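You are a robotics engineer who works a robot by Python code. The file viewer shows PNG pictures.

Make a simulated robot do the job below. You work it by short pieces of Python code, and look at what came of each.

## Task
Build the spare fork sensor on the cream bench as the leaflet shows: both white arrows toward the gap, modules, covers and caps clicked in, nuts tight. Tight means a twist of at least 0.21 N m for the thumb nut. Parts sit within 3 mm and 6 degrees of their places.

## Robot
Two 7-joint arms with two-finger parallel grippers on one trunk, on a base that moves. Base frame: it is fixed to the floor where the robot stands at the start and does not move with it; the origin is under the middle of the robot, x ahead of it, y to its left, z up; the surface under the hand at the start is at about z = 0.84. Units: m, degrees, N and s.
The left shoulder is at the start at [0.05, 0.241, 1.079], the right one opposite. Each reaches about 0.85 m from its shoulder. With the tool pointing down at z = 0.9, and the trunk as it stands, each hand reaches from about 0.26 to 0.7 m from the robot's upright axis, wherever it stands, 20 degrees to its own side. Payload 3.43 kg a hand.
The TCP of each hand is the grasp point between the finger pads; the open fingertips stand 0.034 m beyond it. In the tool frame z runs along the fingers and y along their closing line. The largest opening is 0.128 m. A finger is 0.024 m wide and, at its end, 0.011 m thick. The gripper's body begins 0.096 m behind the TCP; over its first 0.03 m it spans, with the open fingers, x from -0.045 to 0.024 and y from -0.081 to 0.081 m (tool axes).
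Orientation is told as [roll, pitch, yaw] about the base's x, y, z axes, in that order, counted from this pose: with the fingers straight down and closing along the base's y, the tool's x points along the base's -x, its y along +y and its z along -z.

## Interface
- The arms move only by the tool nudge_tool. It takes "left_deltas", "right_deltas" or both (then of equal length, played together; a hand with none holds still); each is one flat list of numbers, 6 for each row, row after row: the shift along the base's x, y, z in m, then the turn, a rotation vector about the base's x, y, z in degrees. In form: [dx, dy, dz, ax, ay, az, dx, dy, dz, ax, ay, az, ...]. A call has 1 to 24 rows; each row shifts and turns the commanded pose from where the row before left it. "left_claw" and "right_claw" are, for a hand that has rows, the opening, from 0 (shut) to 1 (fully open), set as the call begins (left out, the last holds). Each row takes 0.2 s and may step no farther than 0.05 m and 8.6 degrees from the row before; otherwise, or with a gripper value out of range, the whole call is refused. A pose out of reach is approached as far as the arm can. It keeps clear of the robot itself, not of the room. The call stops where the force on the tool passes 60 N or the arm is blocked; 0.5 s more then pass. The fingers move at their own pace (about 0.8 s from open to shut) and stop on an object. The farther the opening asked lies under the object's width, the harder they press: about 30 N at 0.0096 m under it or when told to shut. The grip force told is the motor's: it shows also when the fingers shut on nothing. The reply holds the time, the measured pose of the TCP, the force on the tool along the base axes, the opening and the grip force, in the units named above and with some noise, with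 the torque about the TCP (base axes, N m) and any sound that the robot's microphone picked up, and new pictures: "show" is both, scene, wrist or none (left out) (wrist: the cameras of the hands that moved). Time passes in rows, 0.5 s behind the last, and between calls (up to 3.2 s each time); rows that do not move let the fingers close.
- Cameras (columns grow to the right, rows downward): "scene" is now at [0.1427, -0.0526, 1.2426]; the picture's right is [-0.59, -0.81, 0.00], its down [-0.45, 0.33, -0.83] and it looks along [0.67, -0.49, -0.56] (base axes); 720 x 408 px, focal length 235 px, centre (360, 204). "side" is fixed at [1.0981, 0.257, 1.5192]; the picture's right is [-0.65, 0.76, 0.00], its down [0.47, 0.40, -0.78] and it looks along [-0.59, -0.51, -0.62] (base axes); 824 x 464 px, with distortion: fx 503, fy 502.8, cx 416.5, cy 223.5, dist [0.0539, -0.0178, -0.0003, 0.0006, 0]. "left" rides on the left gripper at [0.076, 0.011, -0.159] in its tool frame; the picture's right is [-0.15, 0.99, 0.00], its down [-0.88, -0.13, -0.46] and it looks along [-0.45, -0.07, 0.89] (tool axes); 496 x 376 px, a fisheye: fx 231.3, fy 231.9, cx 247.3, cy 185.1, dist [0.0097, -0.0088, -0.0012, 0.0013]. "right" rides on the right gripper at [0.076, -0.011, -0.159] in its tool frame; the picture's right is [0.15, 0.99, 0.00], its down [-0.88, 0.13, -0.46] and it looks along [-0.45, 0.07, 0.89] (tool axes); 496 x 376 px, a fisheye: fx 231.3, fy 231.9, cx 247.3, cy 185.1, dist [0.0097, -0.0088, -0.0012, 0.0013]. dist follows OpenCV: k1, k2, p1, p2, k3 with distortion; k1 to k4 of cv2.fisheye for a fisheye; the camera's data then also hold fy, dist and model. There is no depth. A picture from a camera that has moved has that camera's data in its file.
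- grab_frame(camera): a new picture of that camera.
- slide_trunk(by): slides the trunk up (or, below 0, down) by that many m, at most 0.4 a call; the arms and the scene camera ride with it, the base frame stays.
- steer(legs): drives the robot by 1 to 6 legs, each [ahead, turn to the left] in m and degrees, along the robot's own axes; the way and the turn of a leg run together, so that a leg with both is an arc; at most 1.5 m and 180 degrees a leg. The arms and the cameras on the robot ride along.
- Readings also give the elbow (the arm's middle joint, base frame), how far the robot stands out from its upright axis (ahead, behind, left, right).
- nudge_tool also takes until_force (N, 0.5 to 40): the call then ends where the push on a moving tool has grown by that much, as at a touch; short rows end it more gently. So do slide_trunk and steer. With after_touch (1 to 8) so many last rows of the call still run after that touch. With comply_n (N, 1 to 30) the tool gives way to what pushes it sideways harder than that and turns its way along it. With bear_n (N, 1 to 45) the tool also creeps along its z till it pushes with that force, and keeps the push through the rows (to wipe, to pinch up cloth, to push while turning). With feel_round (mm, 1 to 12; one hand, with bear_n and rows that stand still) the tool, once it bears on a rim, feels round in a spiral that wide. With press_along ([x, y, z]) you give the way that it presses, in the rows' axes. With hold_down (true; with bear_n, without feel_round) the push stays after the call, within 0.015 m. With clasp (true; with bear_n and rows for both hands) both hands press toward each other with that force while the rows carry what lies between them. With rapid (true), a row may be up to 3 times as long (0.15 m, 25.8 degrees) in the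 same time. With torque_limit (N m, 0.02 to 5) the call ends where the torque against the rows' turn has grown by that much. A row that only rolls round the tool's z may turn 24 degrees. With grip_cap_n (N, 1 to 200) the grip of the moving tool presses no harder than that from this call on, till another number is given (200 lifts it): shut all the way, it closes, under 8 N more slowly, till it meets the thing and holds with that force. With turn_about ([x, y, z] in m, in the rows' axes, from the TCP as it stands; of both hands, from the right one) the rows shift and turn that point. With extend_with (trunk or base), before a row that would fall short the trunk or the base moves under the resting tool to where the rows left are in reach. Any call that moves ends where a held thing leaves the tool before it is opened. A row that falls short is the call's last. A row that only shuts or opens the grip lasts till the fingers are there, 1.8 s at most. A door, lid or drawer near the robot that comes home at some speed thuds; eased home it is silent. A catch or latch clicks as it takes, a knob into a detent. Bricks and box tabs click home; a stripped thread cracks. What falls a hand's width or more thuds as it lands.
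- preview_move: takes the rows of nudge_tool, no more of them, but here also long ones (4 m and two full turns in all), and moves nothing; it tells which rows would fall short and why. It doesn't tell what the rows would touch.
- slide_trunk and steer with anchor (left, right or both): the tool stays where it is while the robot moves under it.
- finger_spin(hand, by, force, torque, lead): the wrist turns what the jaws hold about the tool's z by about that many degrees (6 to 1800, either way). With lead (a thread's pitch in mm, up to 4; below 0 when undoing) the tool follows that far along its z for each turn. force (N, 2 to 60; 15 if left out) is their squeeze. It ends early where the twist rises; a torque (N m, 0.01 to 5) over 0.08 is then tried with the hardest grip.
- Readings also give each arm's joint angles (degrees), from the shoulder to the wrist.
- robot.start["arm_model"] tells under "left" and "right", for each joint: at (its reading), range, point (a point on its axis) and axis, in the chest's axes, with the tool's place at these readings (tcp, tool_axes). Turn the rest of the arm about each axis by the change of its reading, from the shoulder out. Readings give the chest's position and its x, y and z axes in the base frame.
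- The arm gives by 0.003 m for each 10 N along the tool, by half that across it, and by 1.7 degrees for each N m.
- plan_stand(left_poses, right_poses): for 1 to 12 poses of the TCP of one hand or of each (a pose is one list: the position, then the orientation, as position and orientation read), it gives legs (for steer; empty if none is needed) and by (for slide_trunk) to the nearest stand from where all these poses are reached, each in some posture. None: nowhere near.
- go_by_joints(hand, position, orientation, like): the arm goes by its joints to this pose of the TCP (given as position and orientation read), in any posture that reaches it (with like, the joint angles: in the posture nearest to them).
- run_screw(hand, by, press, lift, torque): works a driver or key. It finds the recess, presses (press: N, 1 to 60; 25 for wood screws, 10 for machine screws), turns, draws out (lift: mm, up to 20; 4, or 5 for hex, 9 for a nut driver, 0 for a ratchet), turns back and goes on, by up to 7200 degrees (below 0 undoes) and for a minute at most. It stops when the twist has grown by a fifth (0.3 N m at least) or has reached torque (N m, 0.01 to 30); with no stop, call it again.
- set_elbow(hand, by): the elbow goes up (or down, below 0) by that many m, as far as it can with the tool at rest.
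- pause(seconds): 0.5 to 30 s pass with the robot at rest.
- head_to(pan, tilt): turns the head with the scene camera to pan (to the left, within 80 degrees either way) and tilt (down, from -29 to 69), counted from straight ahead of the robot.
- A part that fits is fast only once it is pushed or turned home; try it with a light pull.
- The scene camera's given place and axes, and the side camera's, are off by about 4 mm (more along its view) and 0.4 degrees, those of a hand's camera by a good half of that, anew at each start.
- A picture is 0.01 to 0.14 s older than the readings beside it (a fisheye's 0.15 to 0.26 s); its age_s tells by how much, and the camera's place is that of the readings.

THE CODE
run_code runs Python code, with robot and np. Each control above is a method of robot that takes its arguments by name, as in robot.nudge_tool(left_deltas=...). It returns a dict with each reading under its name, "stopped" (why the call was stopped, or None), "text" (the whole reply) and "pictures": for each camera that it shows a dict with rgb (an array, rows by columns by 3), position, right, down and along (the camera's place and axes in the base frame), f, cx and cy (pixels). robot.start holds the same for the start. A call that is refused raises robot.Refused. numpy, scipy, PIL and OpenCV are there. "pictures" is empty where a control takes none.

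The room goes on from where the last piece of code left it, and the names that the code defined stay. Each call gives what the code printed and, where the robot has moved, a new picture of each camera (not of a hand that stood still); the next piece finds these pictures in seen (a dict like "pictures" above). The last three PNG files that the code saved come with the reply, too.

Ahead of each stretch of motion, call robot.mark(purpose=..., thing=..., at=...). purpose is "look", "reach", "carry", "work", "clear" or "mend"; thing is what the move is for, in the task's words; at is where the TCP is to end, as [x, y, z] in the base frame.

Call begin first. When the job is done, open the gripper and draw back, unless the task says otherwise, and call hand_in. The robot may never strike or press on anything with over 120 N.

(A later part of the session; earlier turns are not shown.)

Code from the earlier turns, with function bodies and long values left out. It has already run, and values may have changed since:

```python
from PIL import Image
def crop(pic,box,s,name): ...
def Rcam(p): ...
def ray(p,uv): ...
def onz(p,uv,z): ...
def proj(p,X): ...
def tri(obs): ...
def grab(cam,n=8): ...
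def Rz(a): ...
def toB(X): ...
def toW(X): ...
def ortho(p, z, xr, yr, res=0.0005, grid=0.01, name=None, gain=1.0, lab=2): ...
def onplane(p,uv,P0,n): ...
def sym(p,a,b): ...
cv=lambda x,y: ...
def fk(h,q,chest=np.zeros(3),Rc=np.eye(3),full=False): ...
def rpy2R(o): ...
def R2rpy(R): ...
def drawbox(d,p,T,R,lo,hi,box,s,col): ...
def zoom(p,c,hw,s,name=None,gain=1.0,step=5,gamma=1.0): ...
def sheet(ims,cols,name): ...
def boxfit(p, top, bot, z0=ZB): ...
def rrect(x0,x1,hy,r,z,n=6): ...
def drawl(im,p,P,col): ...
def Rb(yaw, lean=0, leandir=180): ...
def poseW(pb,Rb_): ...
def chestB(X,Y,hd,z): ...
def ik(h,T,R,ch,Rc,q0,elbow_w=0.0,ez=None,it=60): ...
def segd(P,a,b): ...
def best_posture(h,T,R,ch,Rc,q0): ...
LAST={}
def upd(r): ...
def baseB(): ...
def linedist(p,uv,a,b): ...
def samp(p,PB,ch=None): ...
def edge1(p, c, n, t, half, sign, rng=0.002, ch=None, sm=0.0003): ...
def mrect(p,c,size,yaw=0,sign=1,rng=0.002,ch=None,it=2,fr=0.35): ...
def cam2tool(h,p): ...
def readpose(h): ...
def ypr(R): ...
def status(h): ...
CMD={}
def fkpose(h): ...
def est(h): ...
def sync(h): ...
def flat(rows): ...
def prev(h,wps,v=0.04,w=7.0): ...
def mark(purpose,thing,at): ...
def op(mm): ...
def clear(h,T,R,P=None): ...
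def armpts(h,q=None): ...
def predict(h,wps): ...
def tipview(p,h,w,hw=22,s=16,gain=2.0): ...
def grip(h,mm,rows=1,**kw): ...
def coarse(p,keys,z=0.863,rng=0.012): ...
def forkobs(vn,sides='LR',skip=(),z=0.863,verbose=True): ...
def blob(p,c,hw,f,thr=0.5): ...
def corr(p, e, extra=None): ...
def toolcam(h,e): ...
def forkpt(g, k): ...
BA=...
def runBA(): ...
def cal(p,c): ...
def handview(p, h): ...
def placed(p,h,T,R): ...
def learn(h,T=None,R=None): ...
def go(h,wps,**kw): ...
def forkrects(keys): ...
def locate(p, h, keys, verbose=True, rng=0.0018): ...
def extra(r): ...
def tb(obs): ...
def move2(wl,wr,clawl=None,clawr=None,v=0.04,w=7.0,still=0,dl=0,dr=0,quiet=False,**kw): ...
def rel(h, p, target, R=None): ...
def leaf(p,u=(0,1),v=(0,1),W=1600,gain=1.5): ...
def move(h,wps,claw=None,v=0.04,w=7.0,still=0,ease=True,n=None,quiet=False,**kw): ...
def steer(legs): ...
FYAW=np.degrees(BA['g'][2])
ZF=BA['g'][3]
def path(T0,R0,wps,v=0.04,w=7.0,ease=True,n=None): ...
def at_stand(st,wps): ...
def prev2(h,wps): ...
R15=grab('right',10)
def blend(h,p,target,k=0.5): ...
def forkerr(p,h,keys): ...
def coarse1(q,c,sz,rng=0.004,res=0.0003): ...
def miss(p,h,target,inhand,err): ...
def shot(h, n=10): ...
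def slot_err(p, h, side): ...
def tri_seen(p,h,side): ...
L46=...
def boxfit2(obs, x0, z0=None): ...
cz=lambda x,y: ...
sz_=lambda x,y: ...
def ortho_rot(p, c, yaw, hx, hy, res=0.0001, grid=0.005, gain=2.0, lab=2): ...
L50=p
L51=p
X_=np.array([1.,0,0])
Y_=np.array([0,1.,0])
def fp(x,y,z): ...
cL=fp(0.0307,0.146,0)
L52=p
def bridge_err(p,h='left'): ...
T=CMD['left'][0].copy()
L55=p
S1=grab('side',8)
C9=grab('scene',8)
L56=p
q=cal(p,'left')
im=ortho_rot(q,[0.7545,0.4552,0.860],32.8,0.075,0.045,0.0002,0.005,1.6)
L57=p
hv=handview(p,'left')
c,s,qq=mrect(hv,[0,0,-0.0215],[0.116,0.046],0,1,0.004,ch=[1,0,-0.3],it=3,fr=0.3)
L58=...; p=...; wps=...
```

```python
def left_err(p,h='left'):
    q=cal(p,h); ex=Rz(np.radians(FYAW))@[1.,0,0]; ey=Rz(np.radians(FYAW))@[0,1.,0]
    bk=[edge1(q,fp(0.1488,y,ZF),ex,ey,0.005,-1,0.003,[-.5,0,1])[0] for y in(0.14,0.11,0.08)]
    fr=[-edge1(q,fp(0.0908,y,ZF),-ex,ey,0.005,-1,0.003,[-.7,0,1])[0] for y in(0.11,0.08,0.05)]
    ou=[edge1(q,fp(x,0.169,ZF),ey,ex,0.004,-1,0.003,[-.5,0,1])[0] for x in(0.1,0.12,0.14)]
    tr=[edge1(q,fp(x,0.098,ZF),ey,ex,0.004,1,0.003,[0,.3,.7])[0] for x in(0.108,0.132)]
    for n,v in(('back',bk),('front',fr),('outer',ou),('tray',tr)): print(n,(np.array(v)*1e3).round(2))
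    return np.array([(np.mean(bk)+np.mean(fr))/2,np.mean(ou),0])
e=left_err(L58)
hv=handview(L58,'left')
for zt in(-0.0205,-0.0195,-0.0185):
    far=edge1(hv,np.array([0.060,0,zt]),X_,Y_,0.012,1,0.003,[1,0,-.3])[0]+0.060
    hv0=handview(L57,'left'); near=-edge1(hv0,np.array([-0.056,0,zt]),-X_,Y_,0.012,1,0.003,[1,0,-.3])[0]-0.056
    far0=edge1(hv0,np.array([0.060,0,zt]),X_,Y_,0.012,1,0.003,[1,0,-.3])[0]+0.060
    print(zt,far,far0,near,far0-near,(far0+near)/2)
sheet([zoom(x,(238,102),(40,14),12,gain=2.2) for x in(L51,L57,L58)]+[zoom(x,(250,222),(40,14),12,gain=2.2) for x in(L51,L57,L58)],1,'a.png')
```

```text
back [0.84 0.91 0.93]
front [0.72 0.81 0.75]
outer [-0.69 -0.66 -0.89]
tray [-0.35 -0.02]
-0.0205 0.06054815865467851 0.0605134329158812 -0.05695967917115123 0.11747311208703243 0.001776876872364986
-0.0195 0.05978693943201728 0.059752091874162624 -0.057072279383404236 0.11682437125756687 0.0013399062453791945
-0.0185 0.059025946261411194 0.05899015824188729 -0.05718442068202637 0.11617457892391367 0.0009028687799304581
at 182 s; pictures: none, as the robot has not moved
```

```python
inh=np.array([0.001,-0.00035,-0.0195])
d=miss(L58,'left',[cL[0],cL[1],ZF+0.0217],inh,e+[-0.0001,-0.0002,0]); print(ypr(cam2tool('left',L58)[1]))
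T=CMD['left'][0].copy(); k=0.75
r=move('left',[(T+np.r_[k*d[:2],-0.004],Rb(180.55)),(np.r_[T[:2]+k*d[:2],0.9072],None)],v=0.005,still=3,until_force=4)
p=shot('left'); L59=p
e=left_err(p)
d=miss(p,'left',[cL[0],cL[1],ZF+0.0217],inh,e+[-0.0001,-0.0002,0]); print(ypr(cam2tool('left',p)[1]))
sheet([zoom(p,(235,95),(45,25),10,gain=2.2),zoom(grab('side'),(410,225),(45,25),10,gain=1.5)],1,'a.png')
```

```text
to go [ -0.47  -2.01 -21.84]
[   0.16    0.09 -179.66]
cmd [547.6 128.1 907.2] [   0.      0.   -179.45] rows 8
left read [549.2 129.5 907.9] [   0.1    0.1 -179.7] cam [550.1 128.5 907.3] [   0.1     0.01 -179.68] w 45.2 grip 30.9 F [ 0.2 -0.5 -0.2] M [-0.02 -0.01  0.03] q [95.6, 45.8, -114.6, 128.1, -100.0, 71.3, 93.1] elb [0.541 0.413 1.242]
back [0.82 0.84 0.78]
front [0.38 0.43 0.38]
outer [ 0.05 -0.04 -0.22]
tray [ 0.26 -0.02]
to go [-2.4   0.42 -6.1 ]
[   0.1     0.06 -179.69]
at 184 s; pictures: scene, left, side, a.png
```

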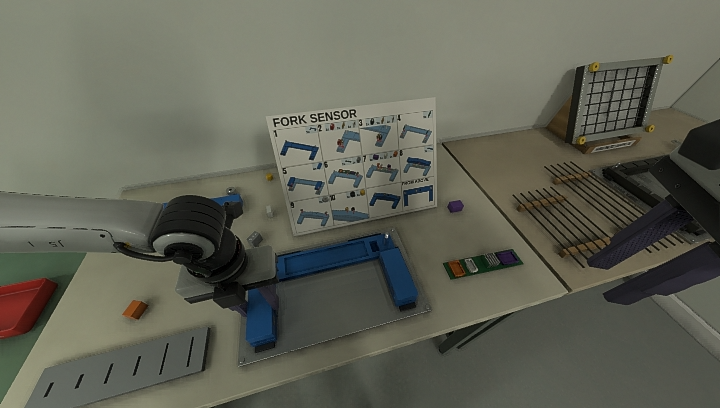

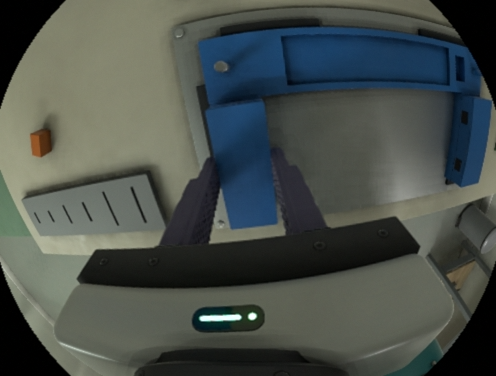

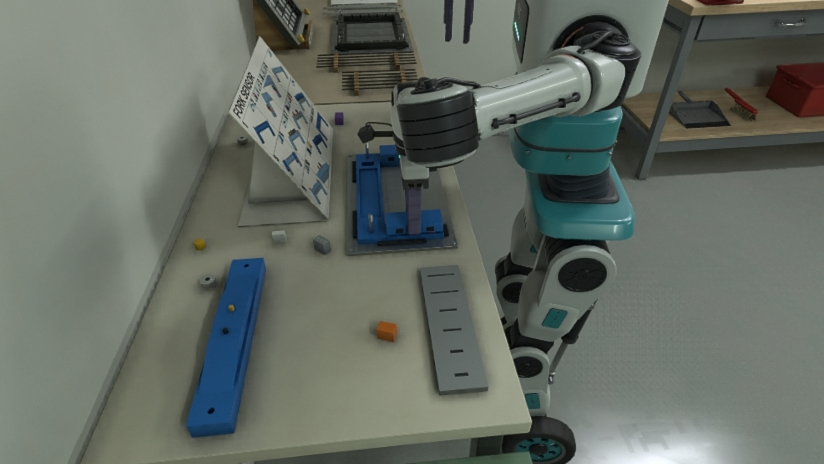

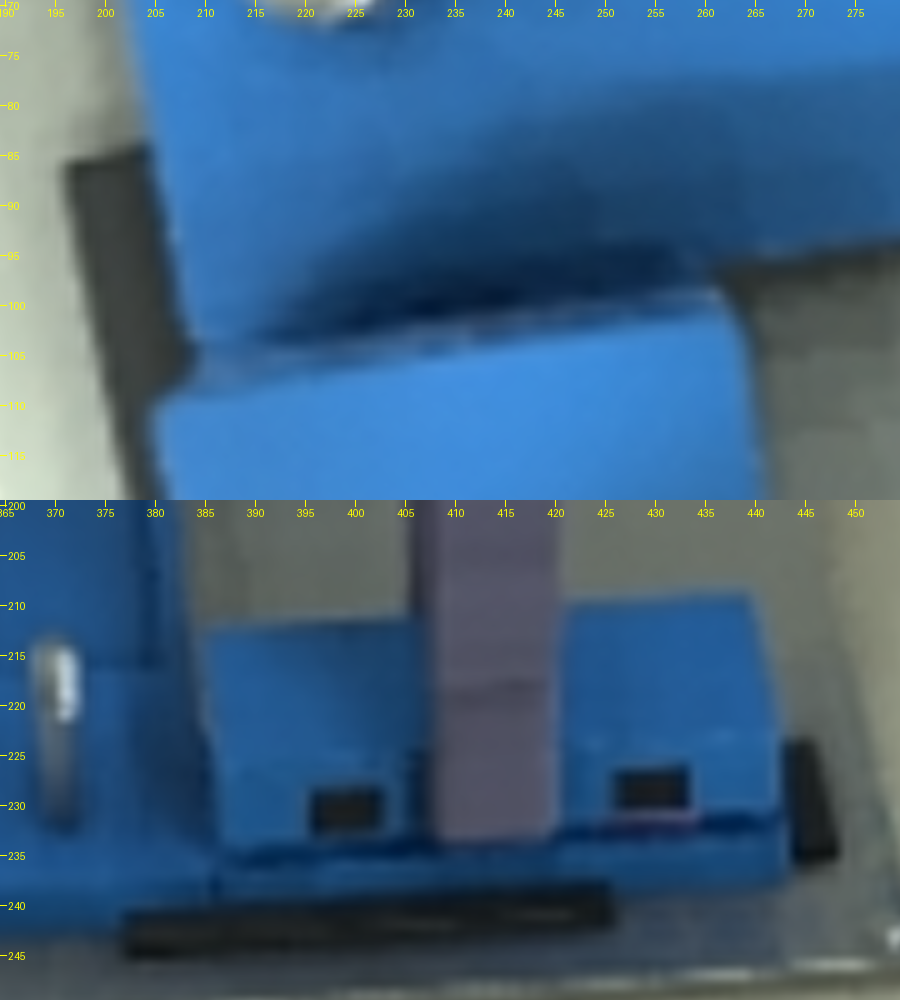

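```python
T=CMD['left'][0].copy()
r=move('left',[(T+[-0.0018,0.0003,-0.0012],Rb(180.6))],v=0.002,still=3,ease=False)
p=shot('left'); L60=p
e=left_err(p)
d=miss(p,'left',[cL[0],cL[1],ZF+0.0217],inh,e+[-0.0001,-0.0002,0]); print(ypr(cam2tool('left',p)[1]))
```

```text
cmd [545.8 128.4 906. ] [   0.     0.  -179.4] rows 5
left read [546. 130. 905.] [   0.1    0.1 -179.7] cam [547.4 129.5 906.1] [   0.07    0.04 -179.75] w 45.2 grip 30.1 F [-0.1 -0.1  0. ] M [-0.03  0.01 -0.03] q [95.4, 45.9, -114.8, 128.5, -100.4, 71.3, 93.5] elb [0.543 0.414 1.242]
back [-0.13 -0.14 -0.16]
front [-0.33 -0.36 -0.4 ]
outer [ 0.25 -0.03 -0.13]
tray [0.47 0.59]
to go [-0.35 -0.29 -4.09]
[   0.08    0.07 -179.73]
at 185 s; pictures: scene, side
```

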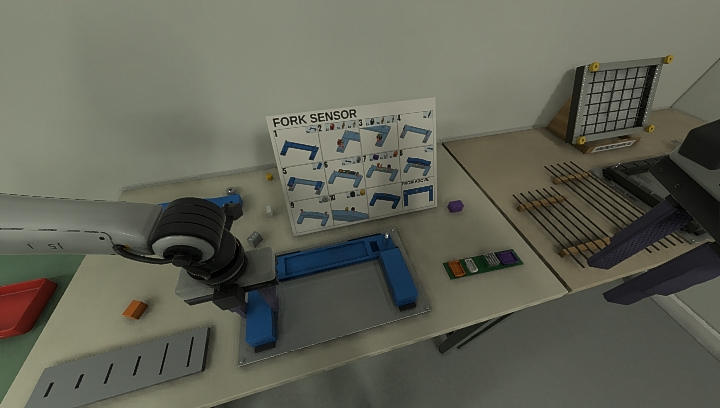

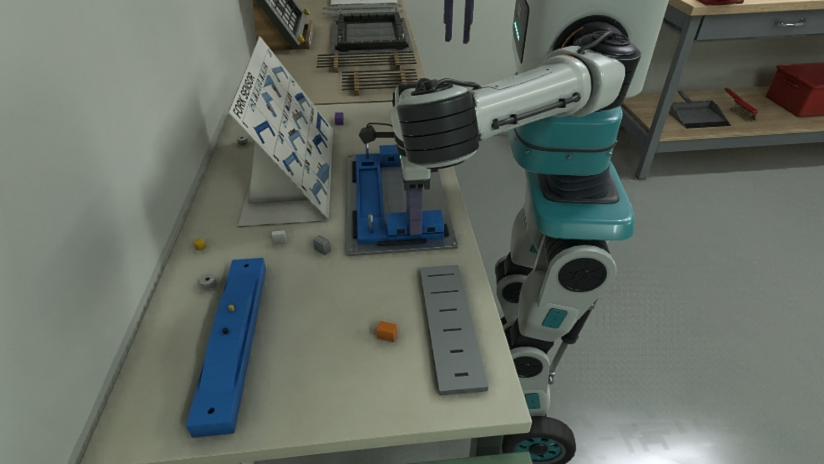

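```python
T=CMD['left'][0].copy()
mark('work','arm cover',T+[0,0,-0.0045])
r=move('left',[(T+[-0.0002,-0.0002,-0.001],None),(T+[-0.0002,-0.0002,-0.012],None)],v=0.002,ease=False,until_force=10)
p=shot('left'); L61=p
e=left_err(p)
d=miss(p,'left',[cL[0],cL[1],ZF+0.0217],inh,e+[-0.0001,-0.0002,0]); print(ypr(cam2tool('left',p)[1]))
sheet([zoom(p,(235,95),(45,25),10,gain=2.2),zoom(grab('side'),(410,225),(45,25),10,gain=1.5)],1,'a.png')
```

```text
['heard: snap', "stopped in row 6 (left hand): the force on the tool changed by as much as was asked; the commanded pose now lies on the row's line, as far along as the tool got"]
cmd [546.4 129.7 901.1] [  -0.13    0.18 -179.4 ] rows 7
left read [545.1 129.7 900.8] [  -0.1    0.2 -179.4] cam [547.7 129.8 901.3] [  -0.15    0.17 -179.4 ] w 45.2 grip 30.3 F [-0.2  0.4 -0.3] M [-0.01 -0.03 -0.03] q [95.5, 45.2, -116.0, 128.1, -101.1, 70.4, 94.2] elb [0.546 0.412 1.245]
back [-1.26 -1.12 -0.95]
front [-1.25 -1.09 -0.97]
outer [0.37 0.36 0.3 ]
tray [0.83 1.05]
to go [-0.92 -0.02  0.43]
[  -0.13    0.18 -179.4 ]
at 187 s; pictures: scene, left, side, a.png
```

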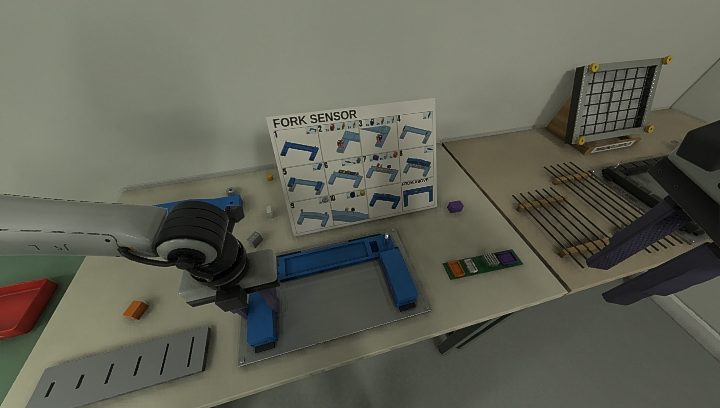

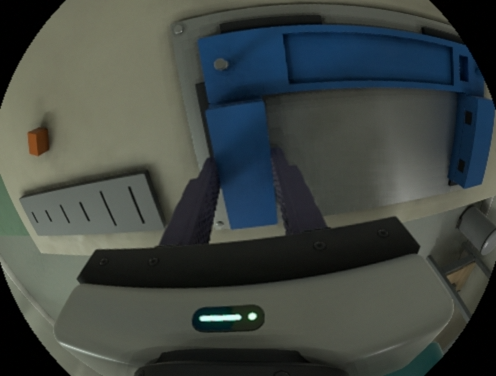

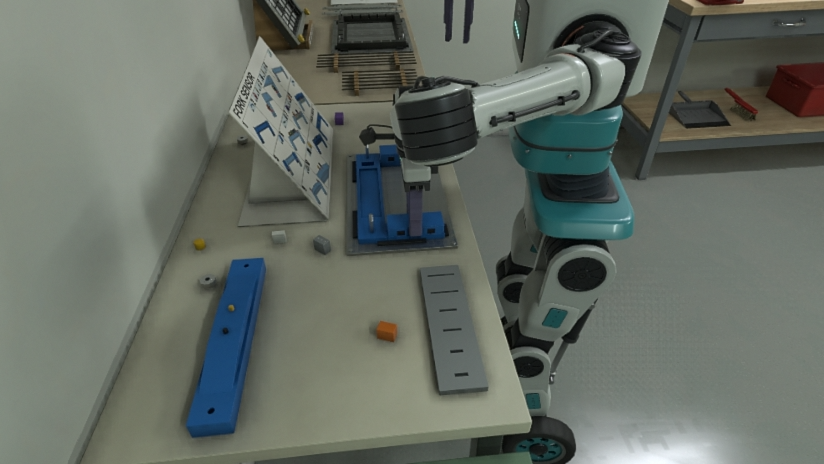

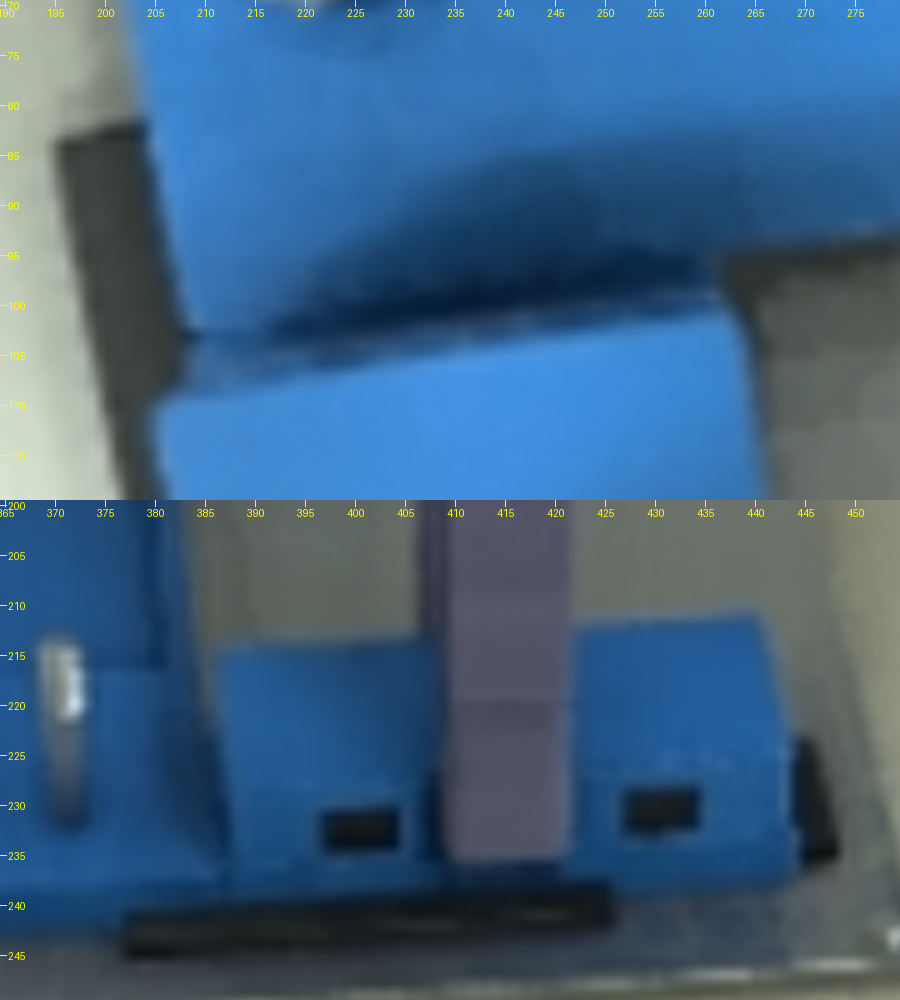

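```python
T=CMD['left'][0].copy()
r=move('left',[(T+[0,0,0.0013],None)],v=0.003,ease=False,still=3)
p=shot('left'); print(left_err(p))
r=move('left',[(T+[0,0,-0.0002],None)],v=0.003,ease=False,quiet=True)
L62=shot('left'); print(left_err(L62))
ims=[]
for p,h in((L52,'left'),(L55,'left'),(R15,'right')):
    ims.append(ortho(cal(p,h),0.842,(0.49,0.58),(-0.50,-0.27),0.00025,0.005,None,1.8,2))
ims.append(ortho(cal(C9,'scene'),0.842,(0.49,0.58),(-0.50,-0.27),0.00025,0.005,None,1.8,2) if 'scene' in BA['e'] else ims[0])
sheet(ims,1,'a.png')
sheet([zoom(L52,(408,140),(62,25),10,gain=2.0),zoom(C9,(483,263),(48,20),12,gain=2.0)],1,'b.png')
```

```text
cmd [546.4 129.7 902.4] [  -0.13    0.18 -179.4 ] rows 4
left read [545.1 129.3 900.8] [  -0.1    0.3 -179.4] cam [547.7 129.3 901.4] [  -0.14    0.2  -179.4 ] w 45.2 grip 30.3 F [ 2.1  0.  -3.3] M [0.07 0.01 0.05] q [95.4, 45.2, -116.0, 128.2, -101.2, 70.4, 94.4] elb [0.546 0.412 1.245]
back [-1.24 -1.1  -0.92]
front [-1.26 -1.11 -0.97]
outer [-0.06 -0.08 -0.12]
tray [0.37 0.59]
[-0.0011 -0.0001  0.    ]
back [-1.22 -1.08 -0.91]
front [-1.25 -1.1  -0.98]
outer [-0.1  -0.12 -0.17]
tray [0.32 0.55]
[-0.0011 -0.0001  0.    ]
at 188 s; pictures: scene, side, a.png, b.png
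```

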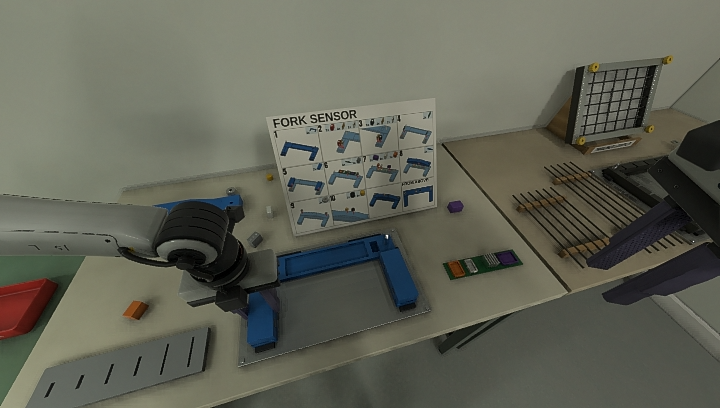

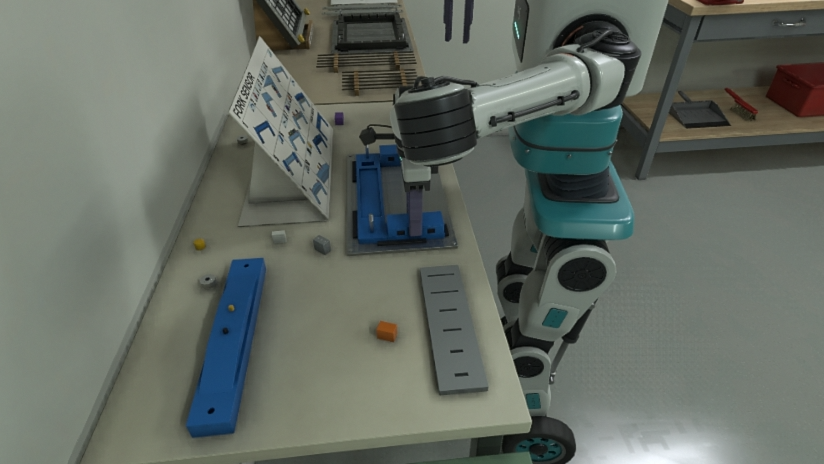

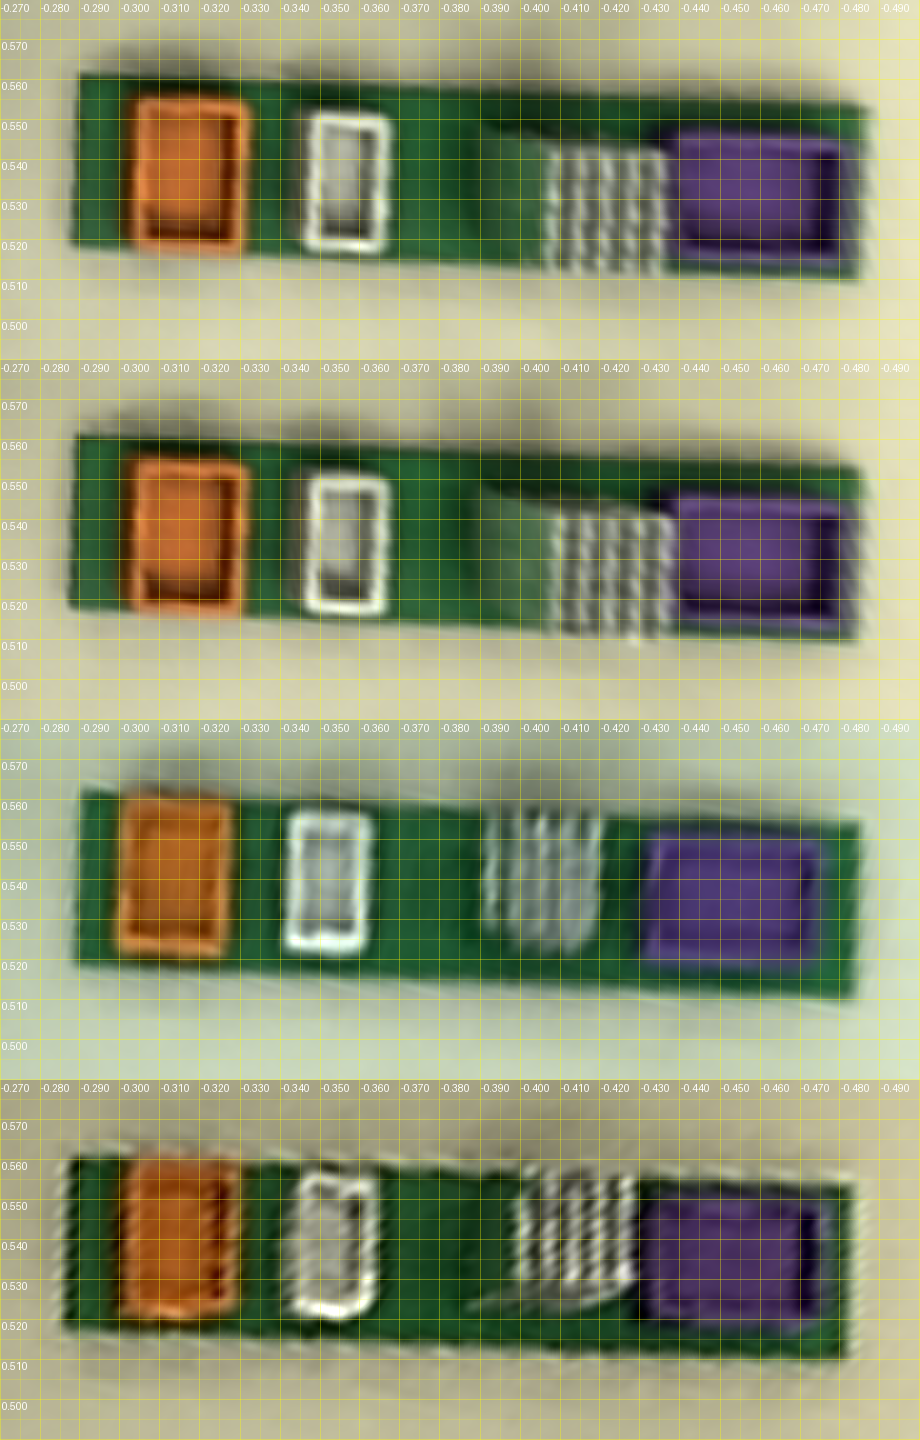

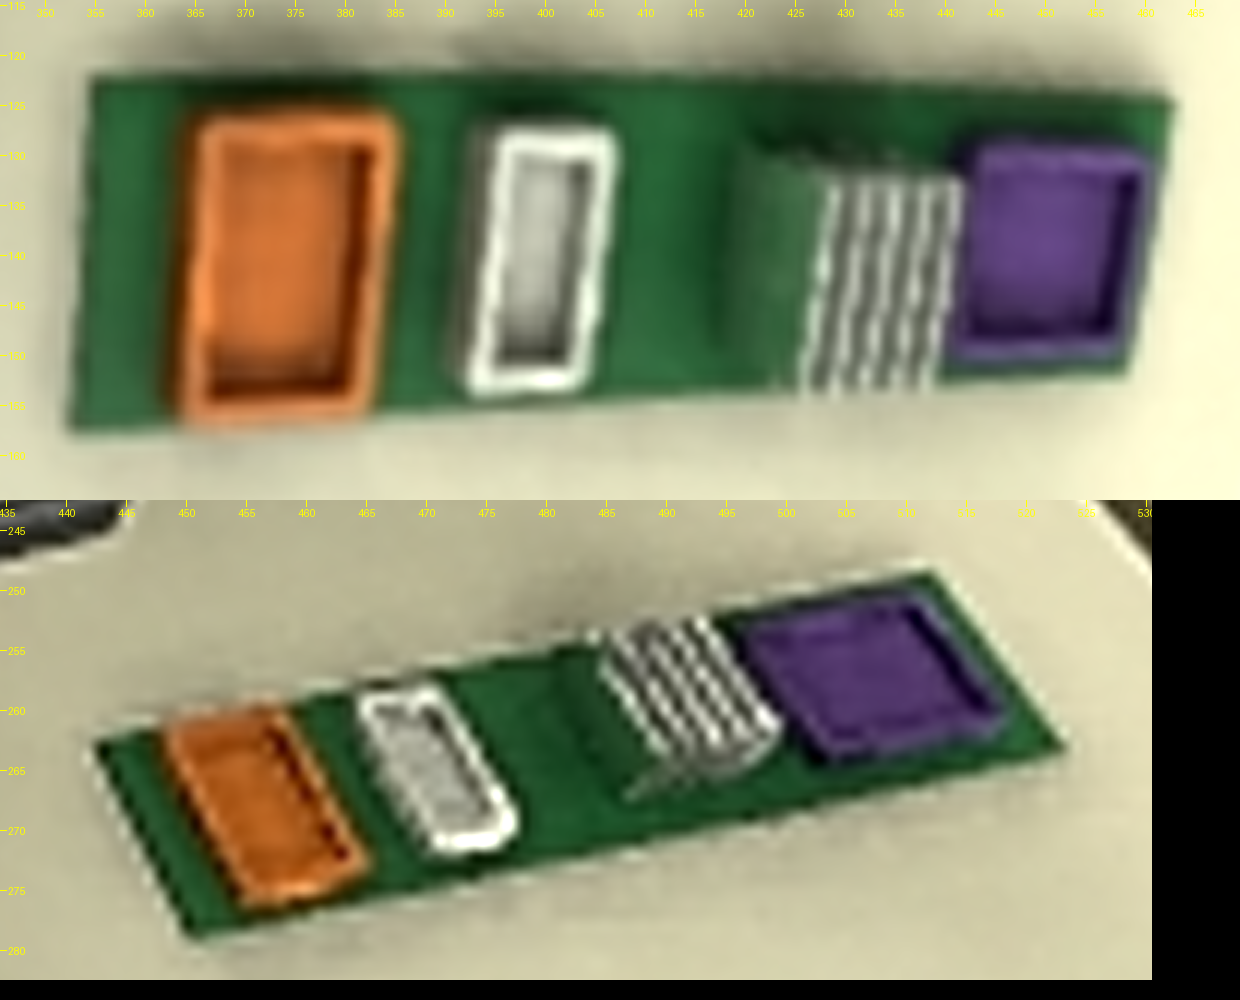

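```python
for p,h in((L52,'left'),(L55,'left'),(R15,'right'),(C9,'scene')):
    q=cal(p,h); print(h,toB(q['position']).round(3),[np.round(v*1e3,2) for v in mrect(q,[0.536,-0.3865,0.841],[0.0435,0.196],-2.3,1,0.003,ch=[1,0,0],it=3,fr=0.4)[:2]])
# heat-sink top: find height by matching
ims=[]
for z in(0.854,0.857,0.860):
    for p,h in((L55,'left'),(R15,'right'),(C9,'scene')):
        ims.append(ortho(cal(p,h),z,(0.51,0.56),(-0.44,-0.37),0.0002,0.005,None,1.8,2))
sheet(ims,3,'a.png')
ims=[ortho(cal(p,h),ZF,(0.60,0.675),(-0.15,0.11),0.00022,0.005,None,2.2,2) for p,h in((L55,'left'),(L62,'left'),(R15,'right'),(L46,'left'))]
sheet(ims,1,'b.png')
```

```text
left [ 0.623 -0.176  1.082] [array([ 535.25, -388.15,  841.  ]), array([ 44.45, 198.27])]
left [ 0.624 -0.174  1.064] [array([ 534.78, -387.48,  841.  ]), array([ 44.31, 198.28])]
right [ 0.412 -0.289  1.269] [array([ 536.76, -387.08,  841.  ]), array([ 44.36, 195.57])]
scene [ 0.343 -0.017  1.365] [array([ 535.9, -385.2,  841. ]), array([ 44.24, 196.34])]
at 188 s; pictures: a.png, b.png
```

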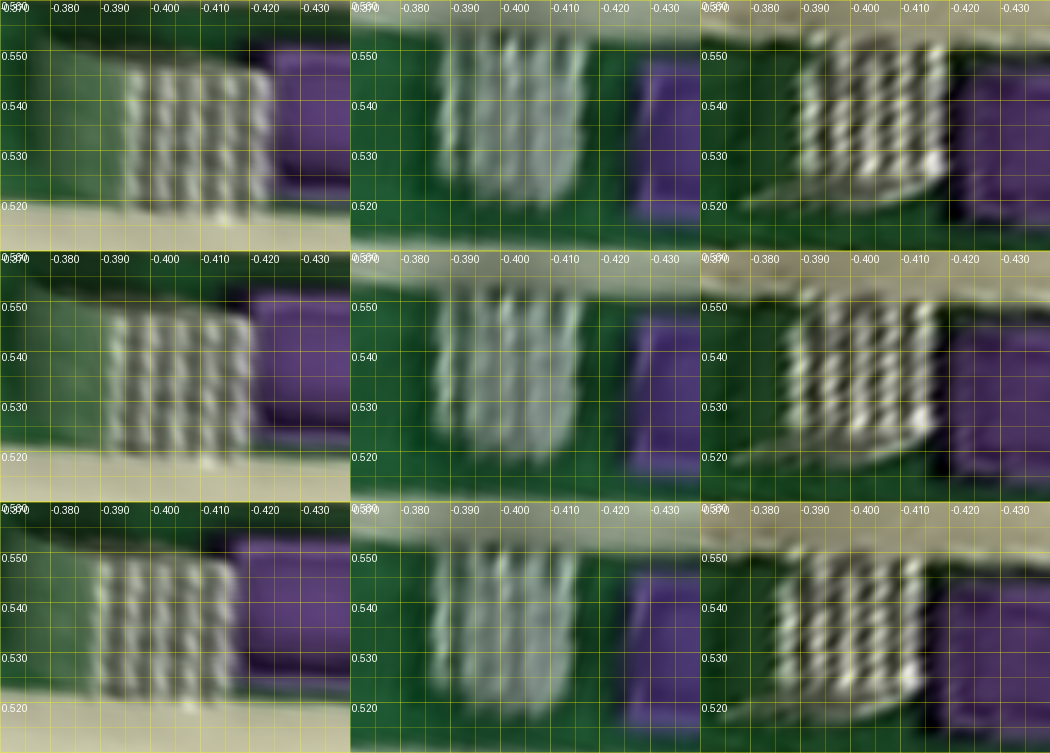

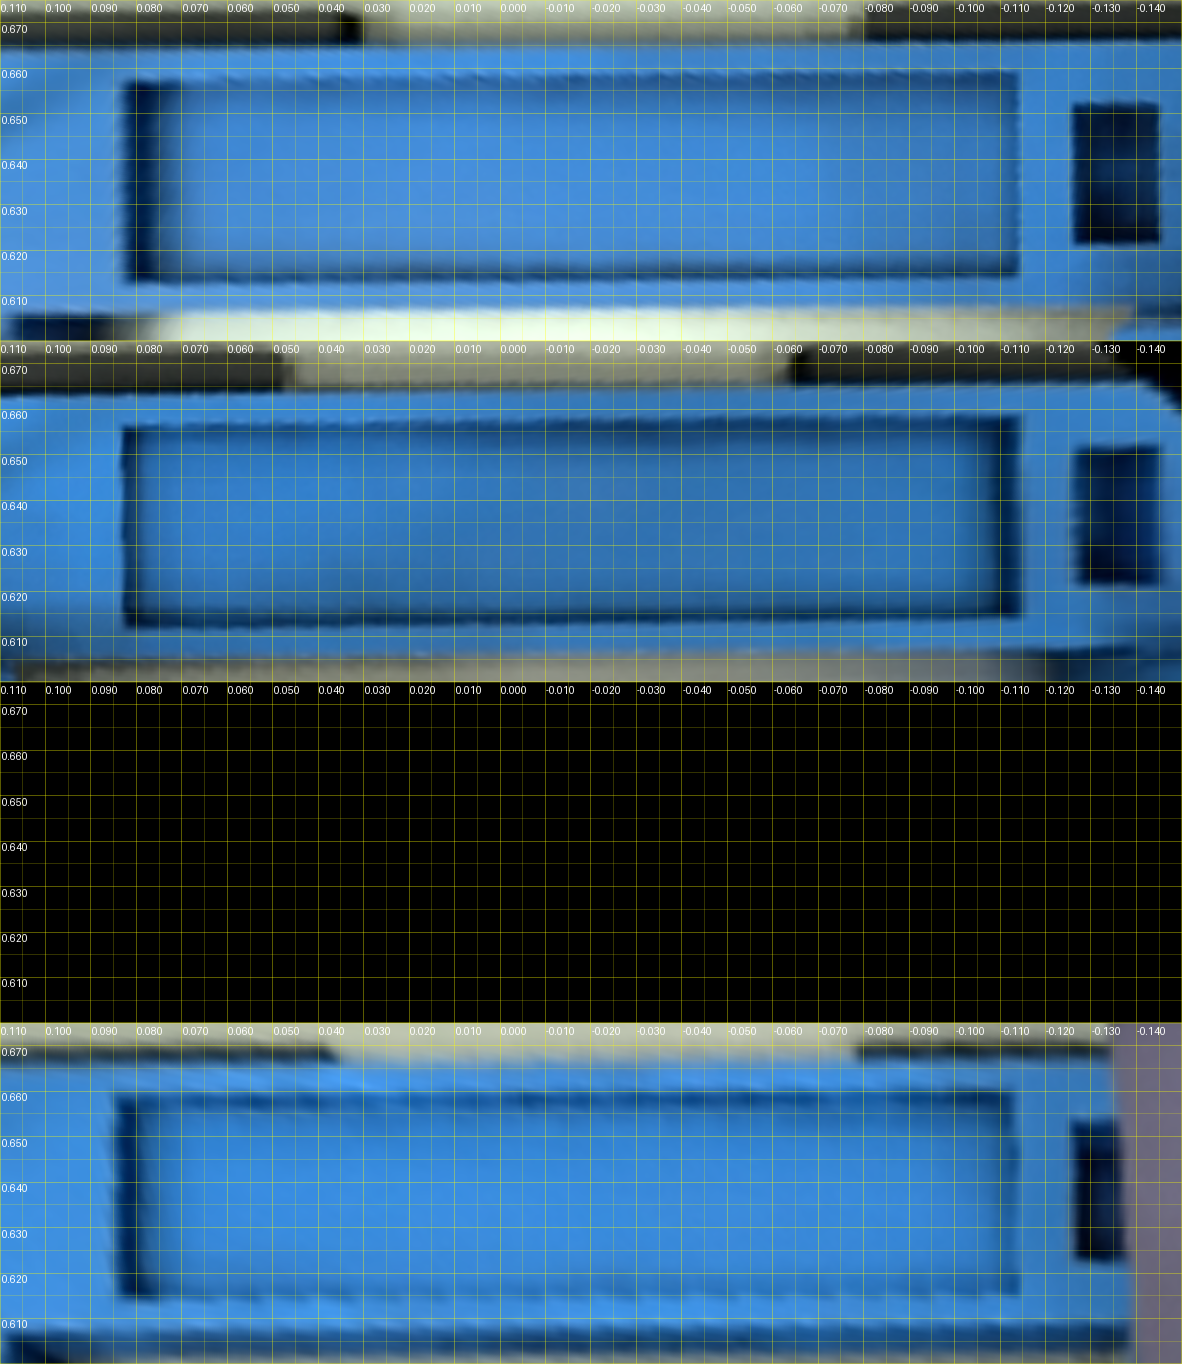

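```python
print(CMD['right'][0],ypr(CMD['right'][1])); status('right')
wr=[([0.50,-0.395,0.99],Rb(-165)),([0.5357,-0.400,0.94],Rb(-182.3)),([0.5357,-0.400,0.912],None)]
prev('right',wr+[([0.5357,-0.400,0.883],None),([0.5357,-0.400,0.96],None),([0.636,-0.03,0.96],Rb(-179.5)),([0.636,-0.03,0.90],None)])
predict('right',[([0.5357,-0.400,0.883],Rb(-182.3)),([0.636,-0.03,0.96],Rb(-179.5)),([0.636,-0.03,0.90],Rb(-179.5)),([0.711,-0.409,0.88],Rb(-90)),([0.636,-0.08,0.91],Rb(-90))])
predict('left',[([0.72,0.19,0.95],Rb(140)),([0.733,0.157,0.885],Rb(140)),([0.637,-0.135,0.90],Rb(180))])
sheet([zoom(S1,(321,245),(18,14),16,gain=1.6),zoom(C9,(254,239),(18,14),16,gain=1.9),zoom(L56,(418,243),(18,14),16,gain=1.9),zoom(L50,(290,14),(18,14),16,gain=1.9),zoom(S1,(279,237),(18,14),16,gain=1.4),zoom(C9,(268,211),(18,14),16,gain=1.6)],2,'a.png')
```

```text
[ 0.388  -0.3611  1.1099] [  -0.03    0.08 -115.8 ]
right read [ 387.9 -360.1 1109.9] [   0.     0.1 -115.8] cam [ 389.8 -361.2 1111.2] [  -0.01   -0.03 -115.86] w 36.2 grip 0.1 F [-0.7 -0.7 -0.6] M [ 0.03 -0.02 -0.02] q [145.9, 88.9, -116.6, 137.6, -66.9, 108.5, -21.9] elb [ 0.168 -0.54   1.244]
every row is in reach
[ 0.536 -0.4    0.883] [ 104.   65. -129.  108.  -92.   64.   34.] 0.0 [ 0.297 -0.524  1.253] {'body': (212, 476), 'motor': (236, 501), 'cam': 190, 'wrist': 271, 'forearm': 308}
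[ 0.636 -0.03   0.96 ] [ 102.    4. -111.   84.  -76.   72.   65.] 0.0 [ 0.501 -0.283  1.284] {'body': (166, 377), 'motor': (187, 402), 'cam': 137, 'wrist': 219, 'forearm': 256}
[ 0.636 -0.03   0.9  ] [  96.    2. -115.   81.  -80.   67.   66.] 0.0 [ 0.506 -0.276  1.251] {'body': (136, 377), 'motor': (157, 402), 'cam': 109, 'wrist': 189, 'forearm': 228}
[ 0.711 -0.409  0.88 ] [  88.   36. -112.   58.  -79.   70.  -80.] 0.0 [ 0.428 -0.44   1.213] {'body': (35, 260), 'motor': (81, 307), 'cam': 111, 'wrist': 124, 'forearm': 160}
[ 0.636 -0.08   0.91 ] [  86.   14. -100.   87.  -93.   79.  -26.] 0.0 [ 0.491 -0.336  1.206] {'body': (104, 335), 'motor': (145, 382), 'cam': 191, 'wrist': 194, 'forearm': 233}
[0.72 0.19 0.95] [  97.   47. -108.   94.  -86.   77.   16.] 0.0 [0.538 0.42  1.251] {'body': (143, 257), 'motor': (167, 305), 'cam': 105, 'wrist': 192, 'forearm': 222}
[0.733 0.157 0.885] [  90.   39. -110.   86.  -89.   70.   17.] 0.0 [0.561 0.382 1.221] {'body': (88, 244), 'motor': (112, 292), 'cam': 50, 'wrist': 138, 'forearm': 167}
[ 0.637 -0.135  0.9  ] [  88.   -5. -106.   68.  -86.   75.   82.] 0.0 [0.577 0.149 1.213] {'body': (136, 377), 'motor': (156, 401), 'cam': 108, 'wrist': 188, 'forearm': 227}
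at 188 s; pictures: scene, side, a.png
```

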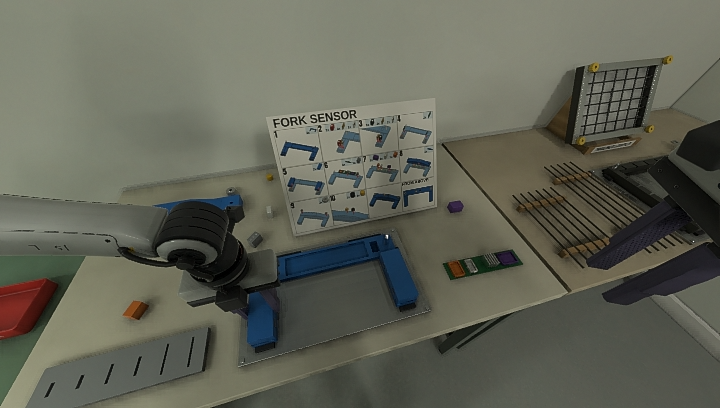

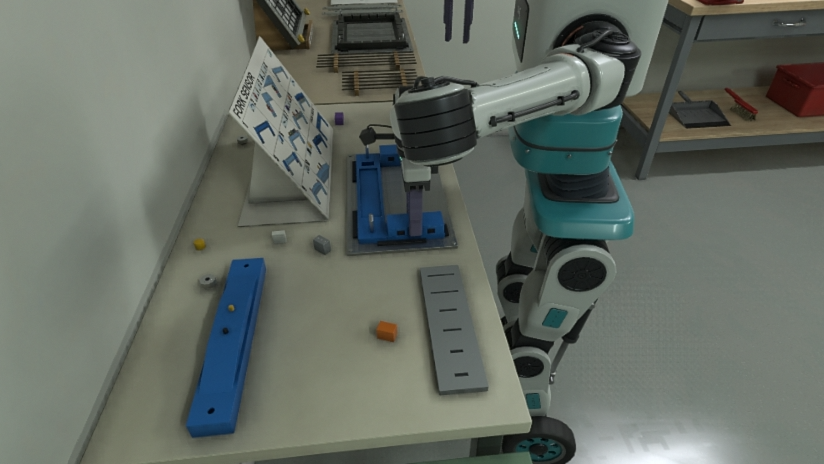

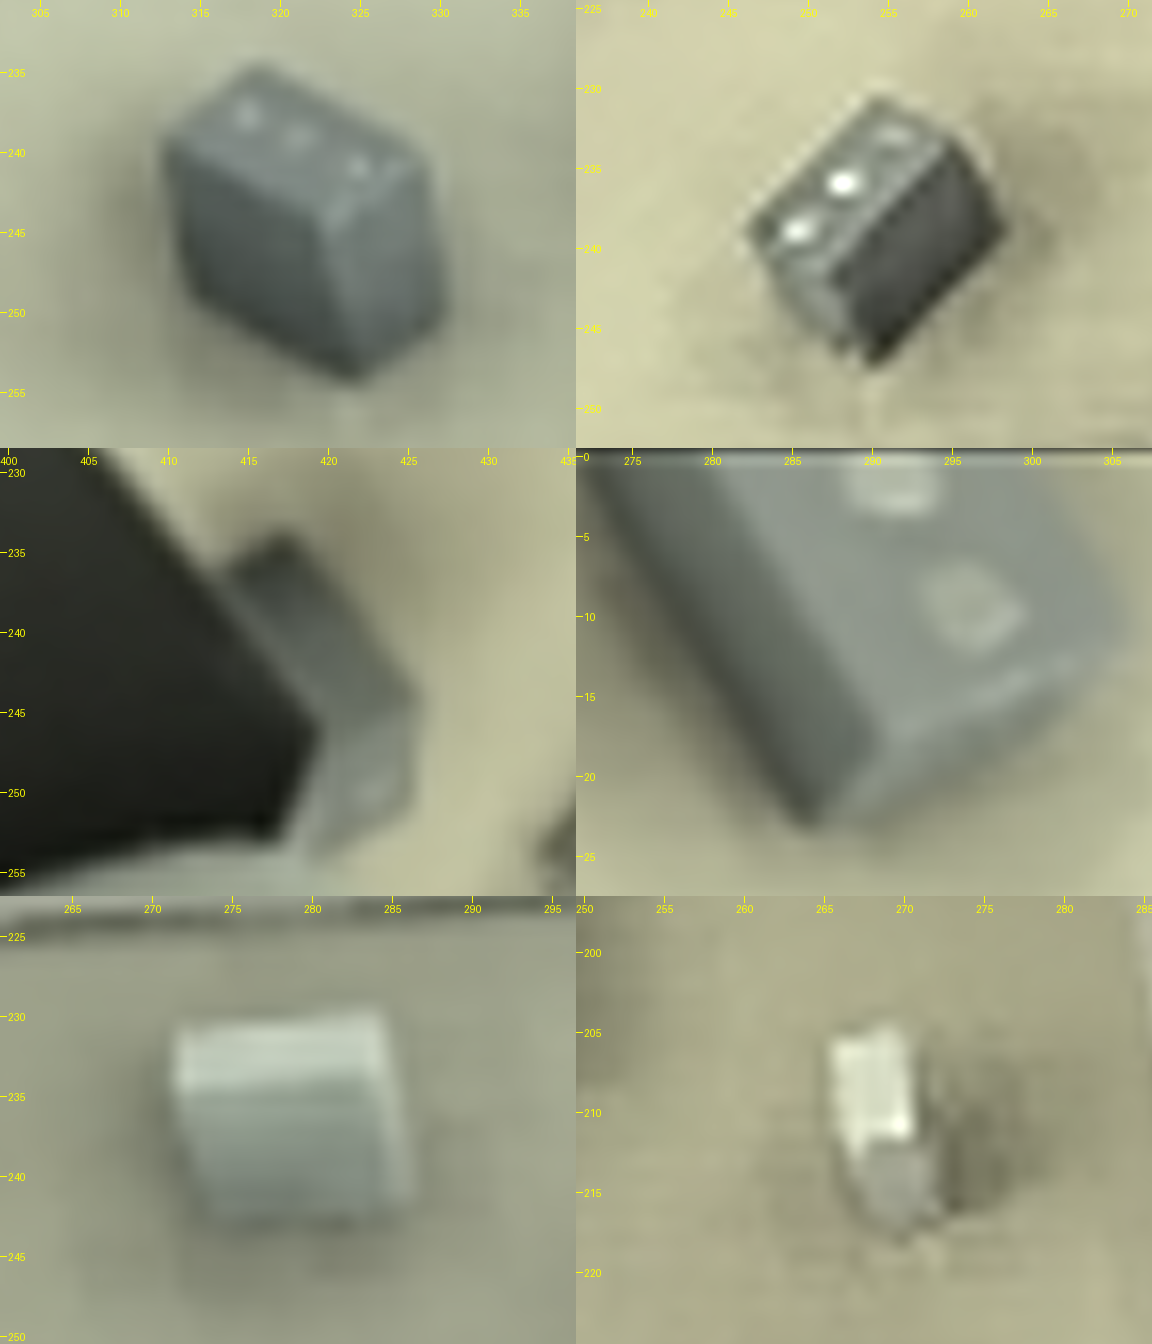

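```python
T=CMD['left'][0].copy()
mark('clear','arm cover',[T[0],T[1],0.945])
r=grip('left',58)
mark('reach','main board',[0.5357,-0.400,0.883])
wl=[([T[0],T[1],0.945],None),([0.60,0.16,0.96],Rb(168)),([0.722,0.185,0.95],Rb(140))]
wr=[([0.50,-0.395,0.985],Rb(-168)),([0.5357,-0.400,0.935],Rb(-182.3)),([0.5357,-0.400,0.908],None)]
r=move2(wl,wr,clawr=op(38),v=0.04,still=1)
R20=shot('right'); L63=shot('left')
q=cal(R20,'right')
print([np.round(v*1e3,2) for v in mrect(q,[0.536,-0.3865,0.841],[0.044,0.196],-2.3,1,0.003,ch=[1,0,0],it=3,fr=0.4)[:2]],cam2tool('right',R20)[0])
sheet([ortho(q,0.841,(0.50,0.57),(-0.50,-0.27),0.0002,0.005,None,1.5,2),ortho(q,0.861,(0.50,0.57),(-0.50,-0.27),0.0002,0.005,None,1.5,2)],1,'a.png')
Image.fromarray(R20['rgb']).resize((992,752),Image.BICUBIC).save('b.png')
```

```text
left read [545.4 128.8 900.9] [  -0.1    0.2 -179.4] cam [544.5 129.1 902.2] [  -0.04    0.07 -179.5 ] w 58.0 grip 0.0 F [ 0.9 -1.6  1. ] M [-0.01 -0.01  0.01] q [95.4, 45.2, -116.0, 128.2, -101.2, 70.4, 94.4] elb [0.543 0.409 1.246]
cmd [722. 185. 950.] [  0.   0. 140.] rows 13
left read [719.9 184.7 949.1] [  0.2  -0.2 139.6] cam [721.  184.1 948.7] [  0.27  -0.22 139.62] w 58.0 grip 0.1 F [-1.1  0.6  0.6] M [ 0.01 -0.05  0.01] q [98.4, 46.1, -110.3, 93.5, -84.6, 75.6, 15.0] elb [0.54  0.415 1.258]
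cmd [ 535.7 -400.   908. ] [  0.    0.  177.7] rows 13
right read [ 534.7 -401.   908.3] [  0.2   0.  177.8] cam [ 535.9 -400.4  909.8] [  0.23  -0.02 177.77] w 37.7 grip 0.1 F [ 0.2  0.4 -0.7] M [ 0.01 -0.02  0.01] q [102.4, 67.3, -121.8, 109.1, -92.3, 69.4, 33.3] elb [ 0.284 -0.528  1.251]
[array([ 534.73, -386.1 ,  841.  ]), array([ 44.14, 195.21])] [ 0.5353 -0.4007  0.909 ]
at 192 s; pictures: scene, right, left, side, a.png, b.png
```

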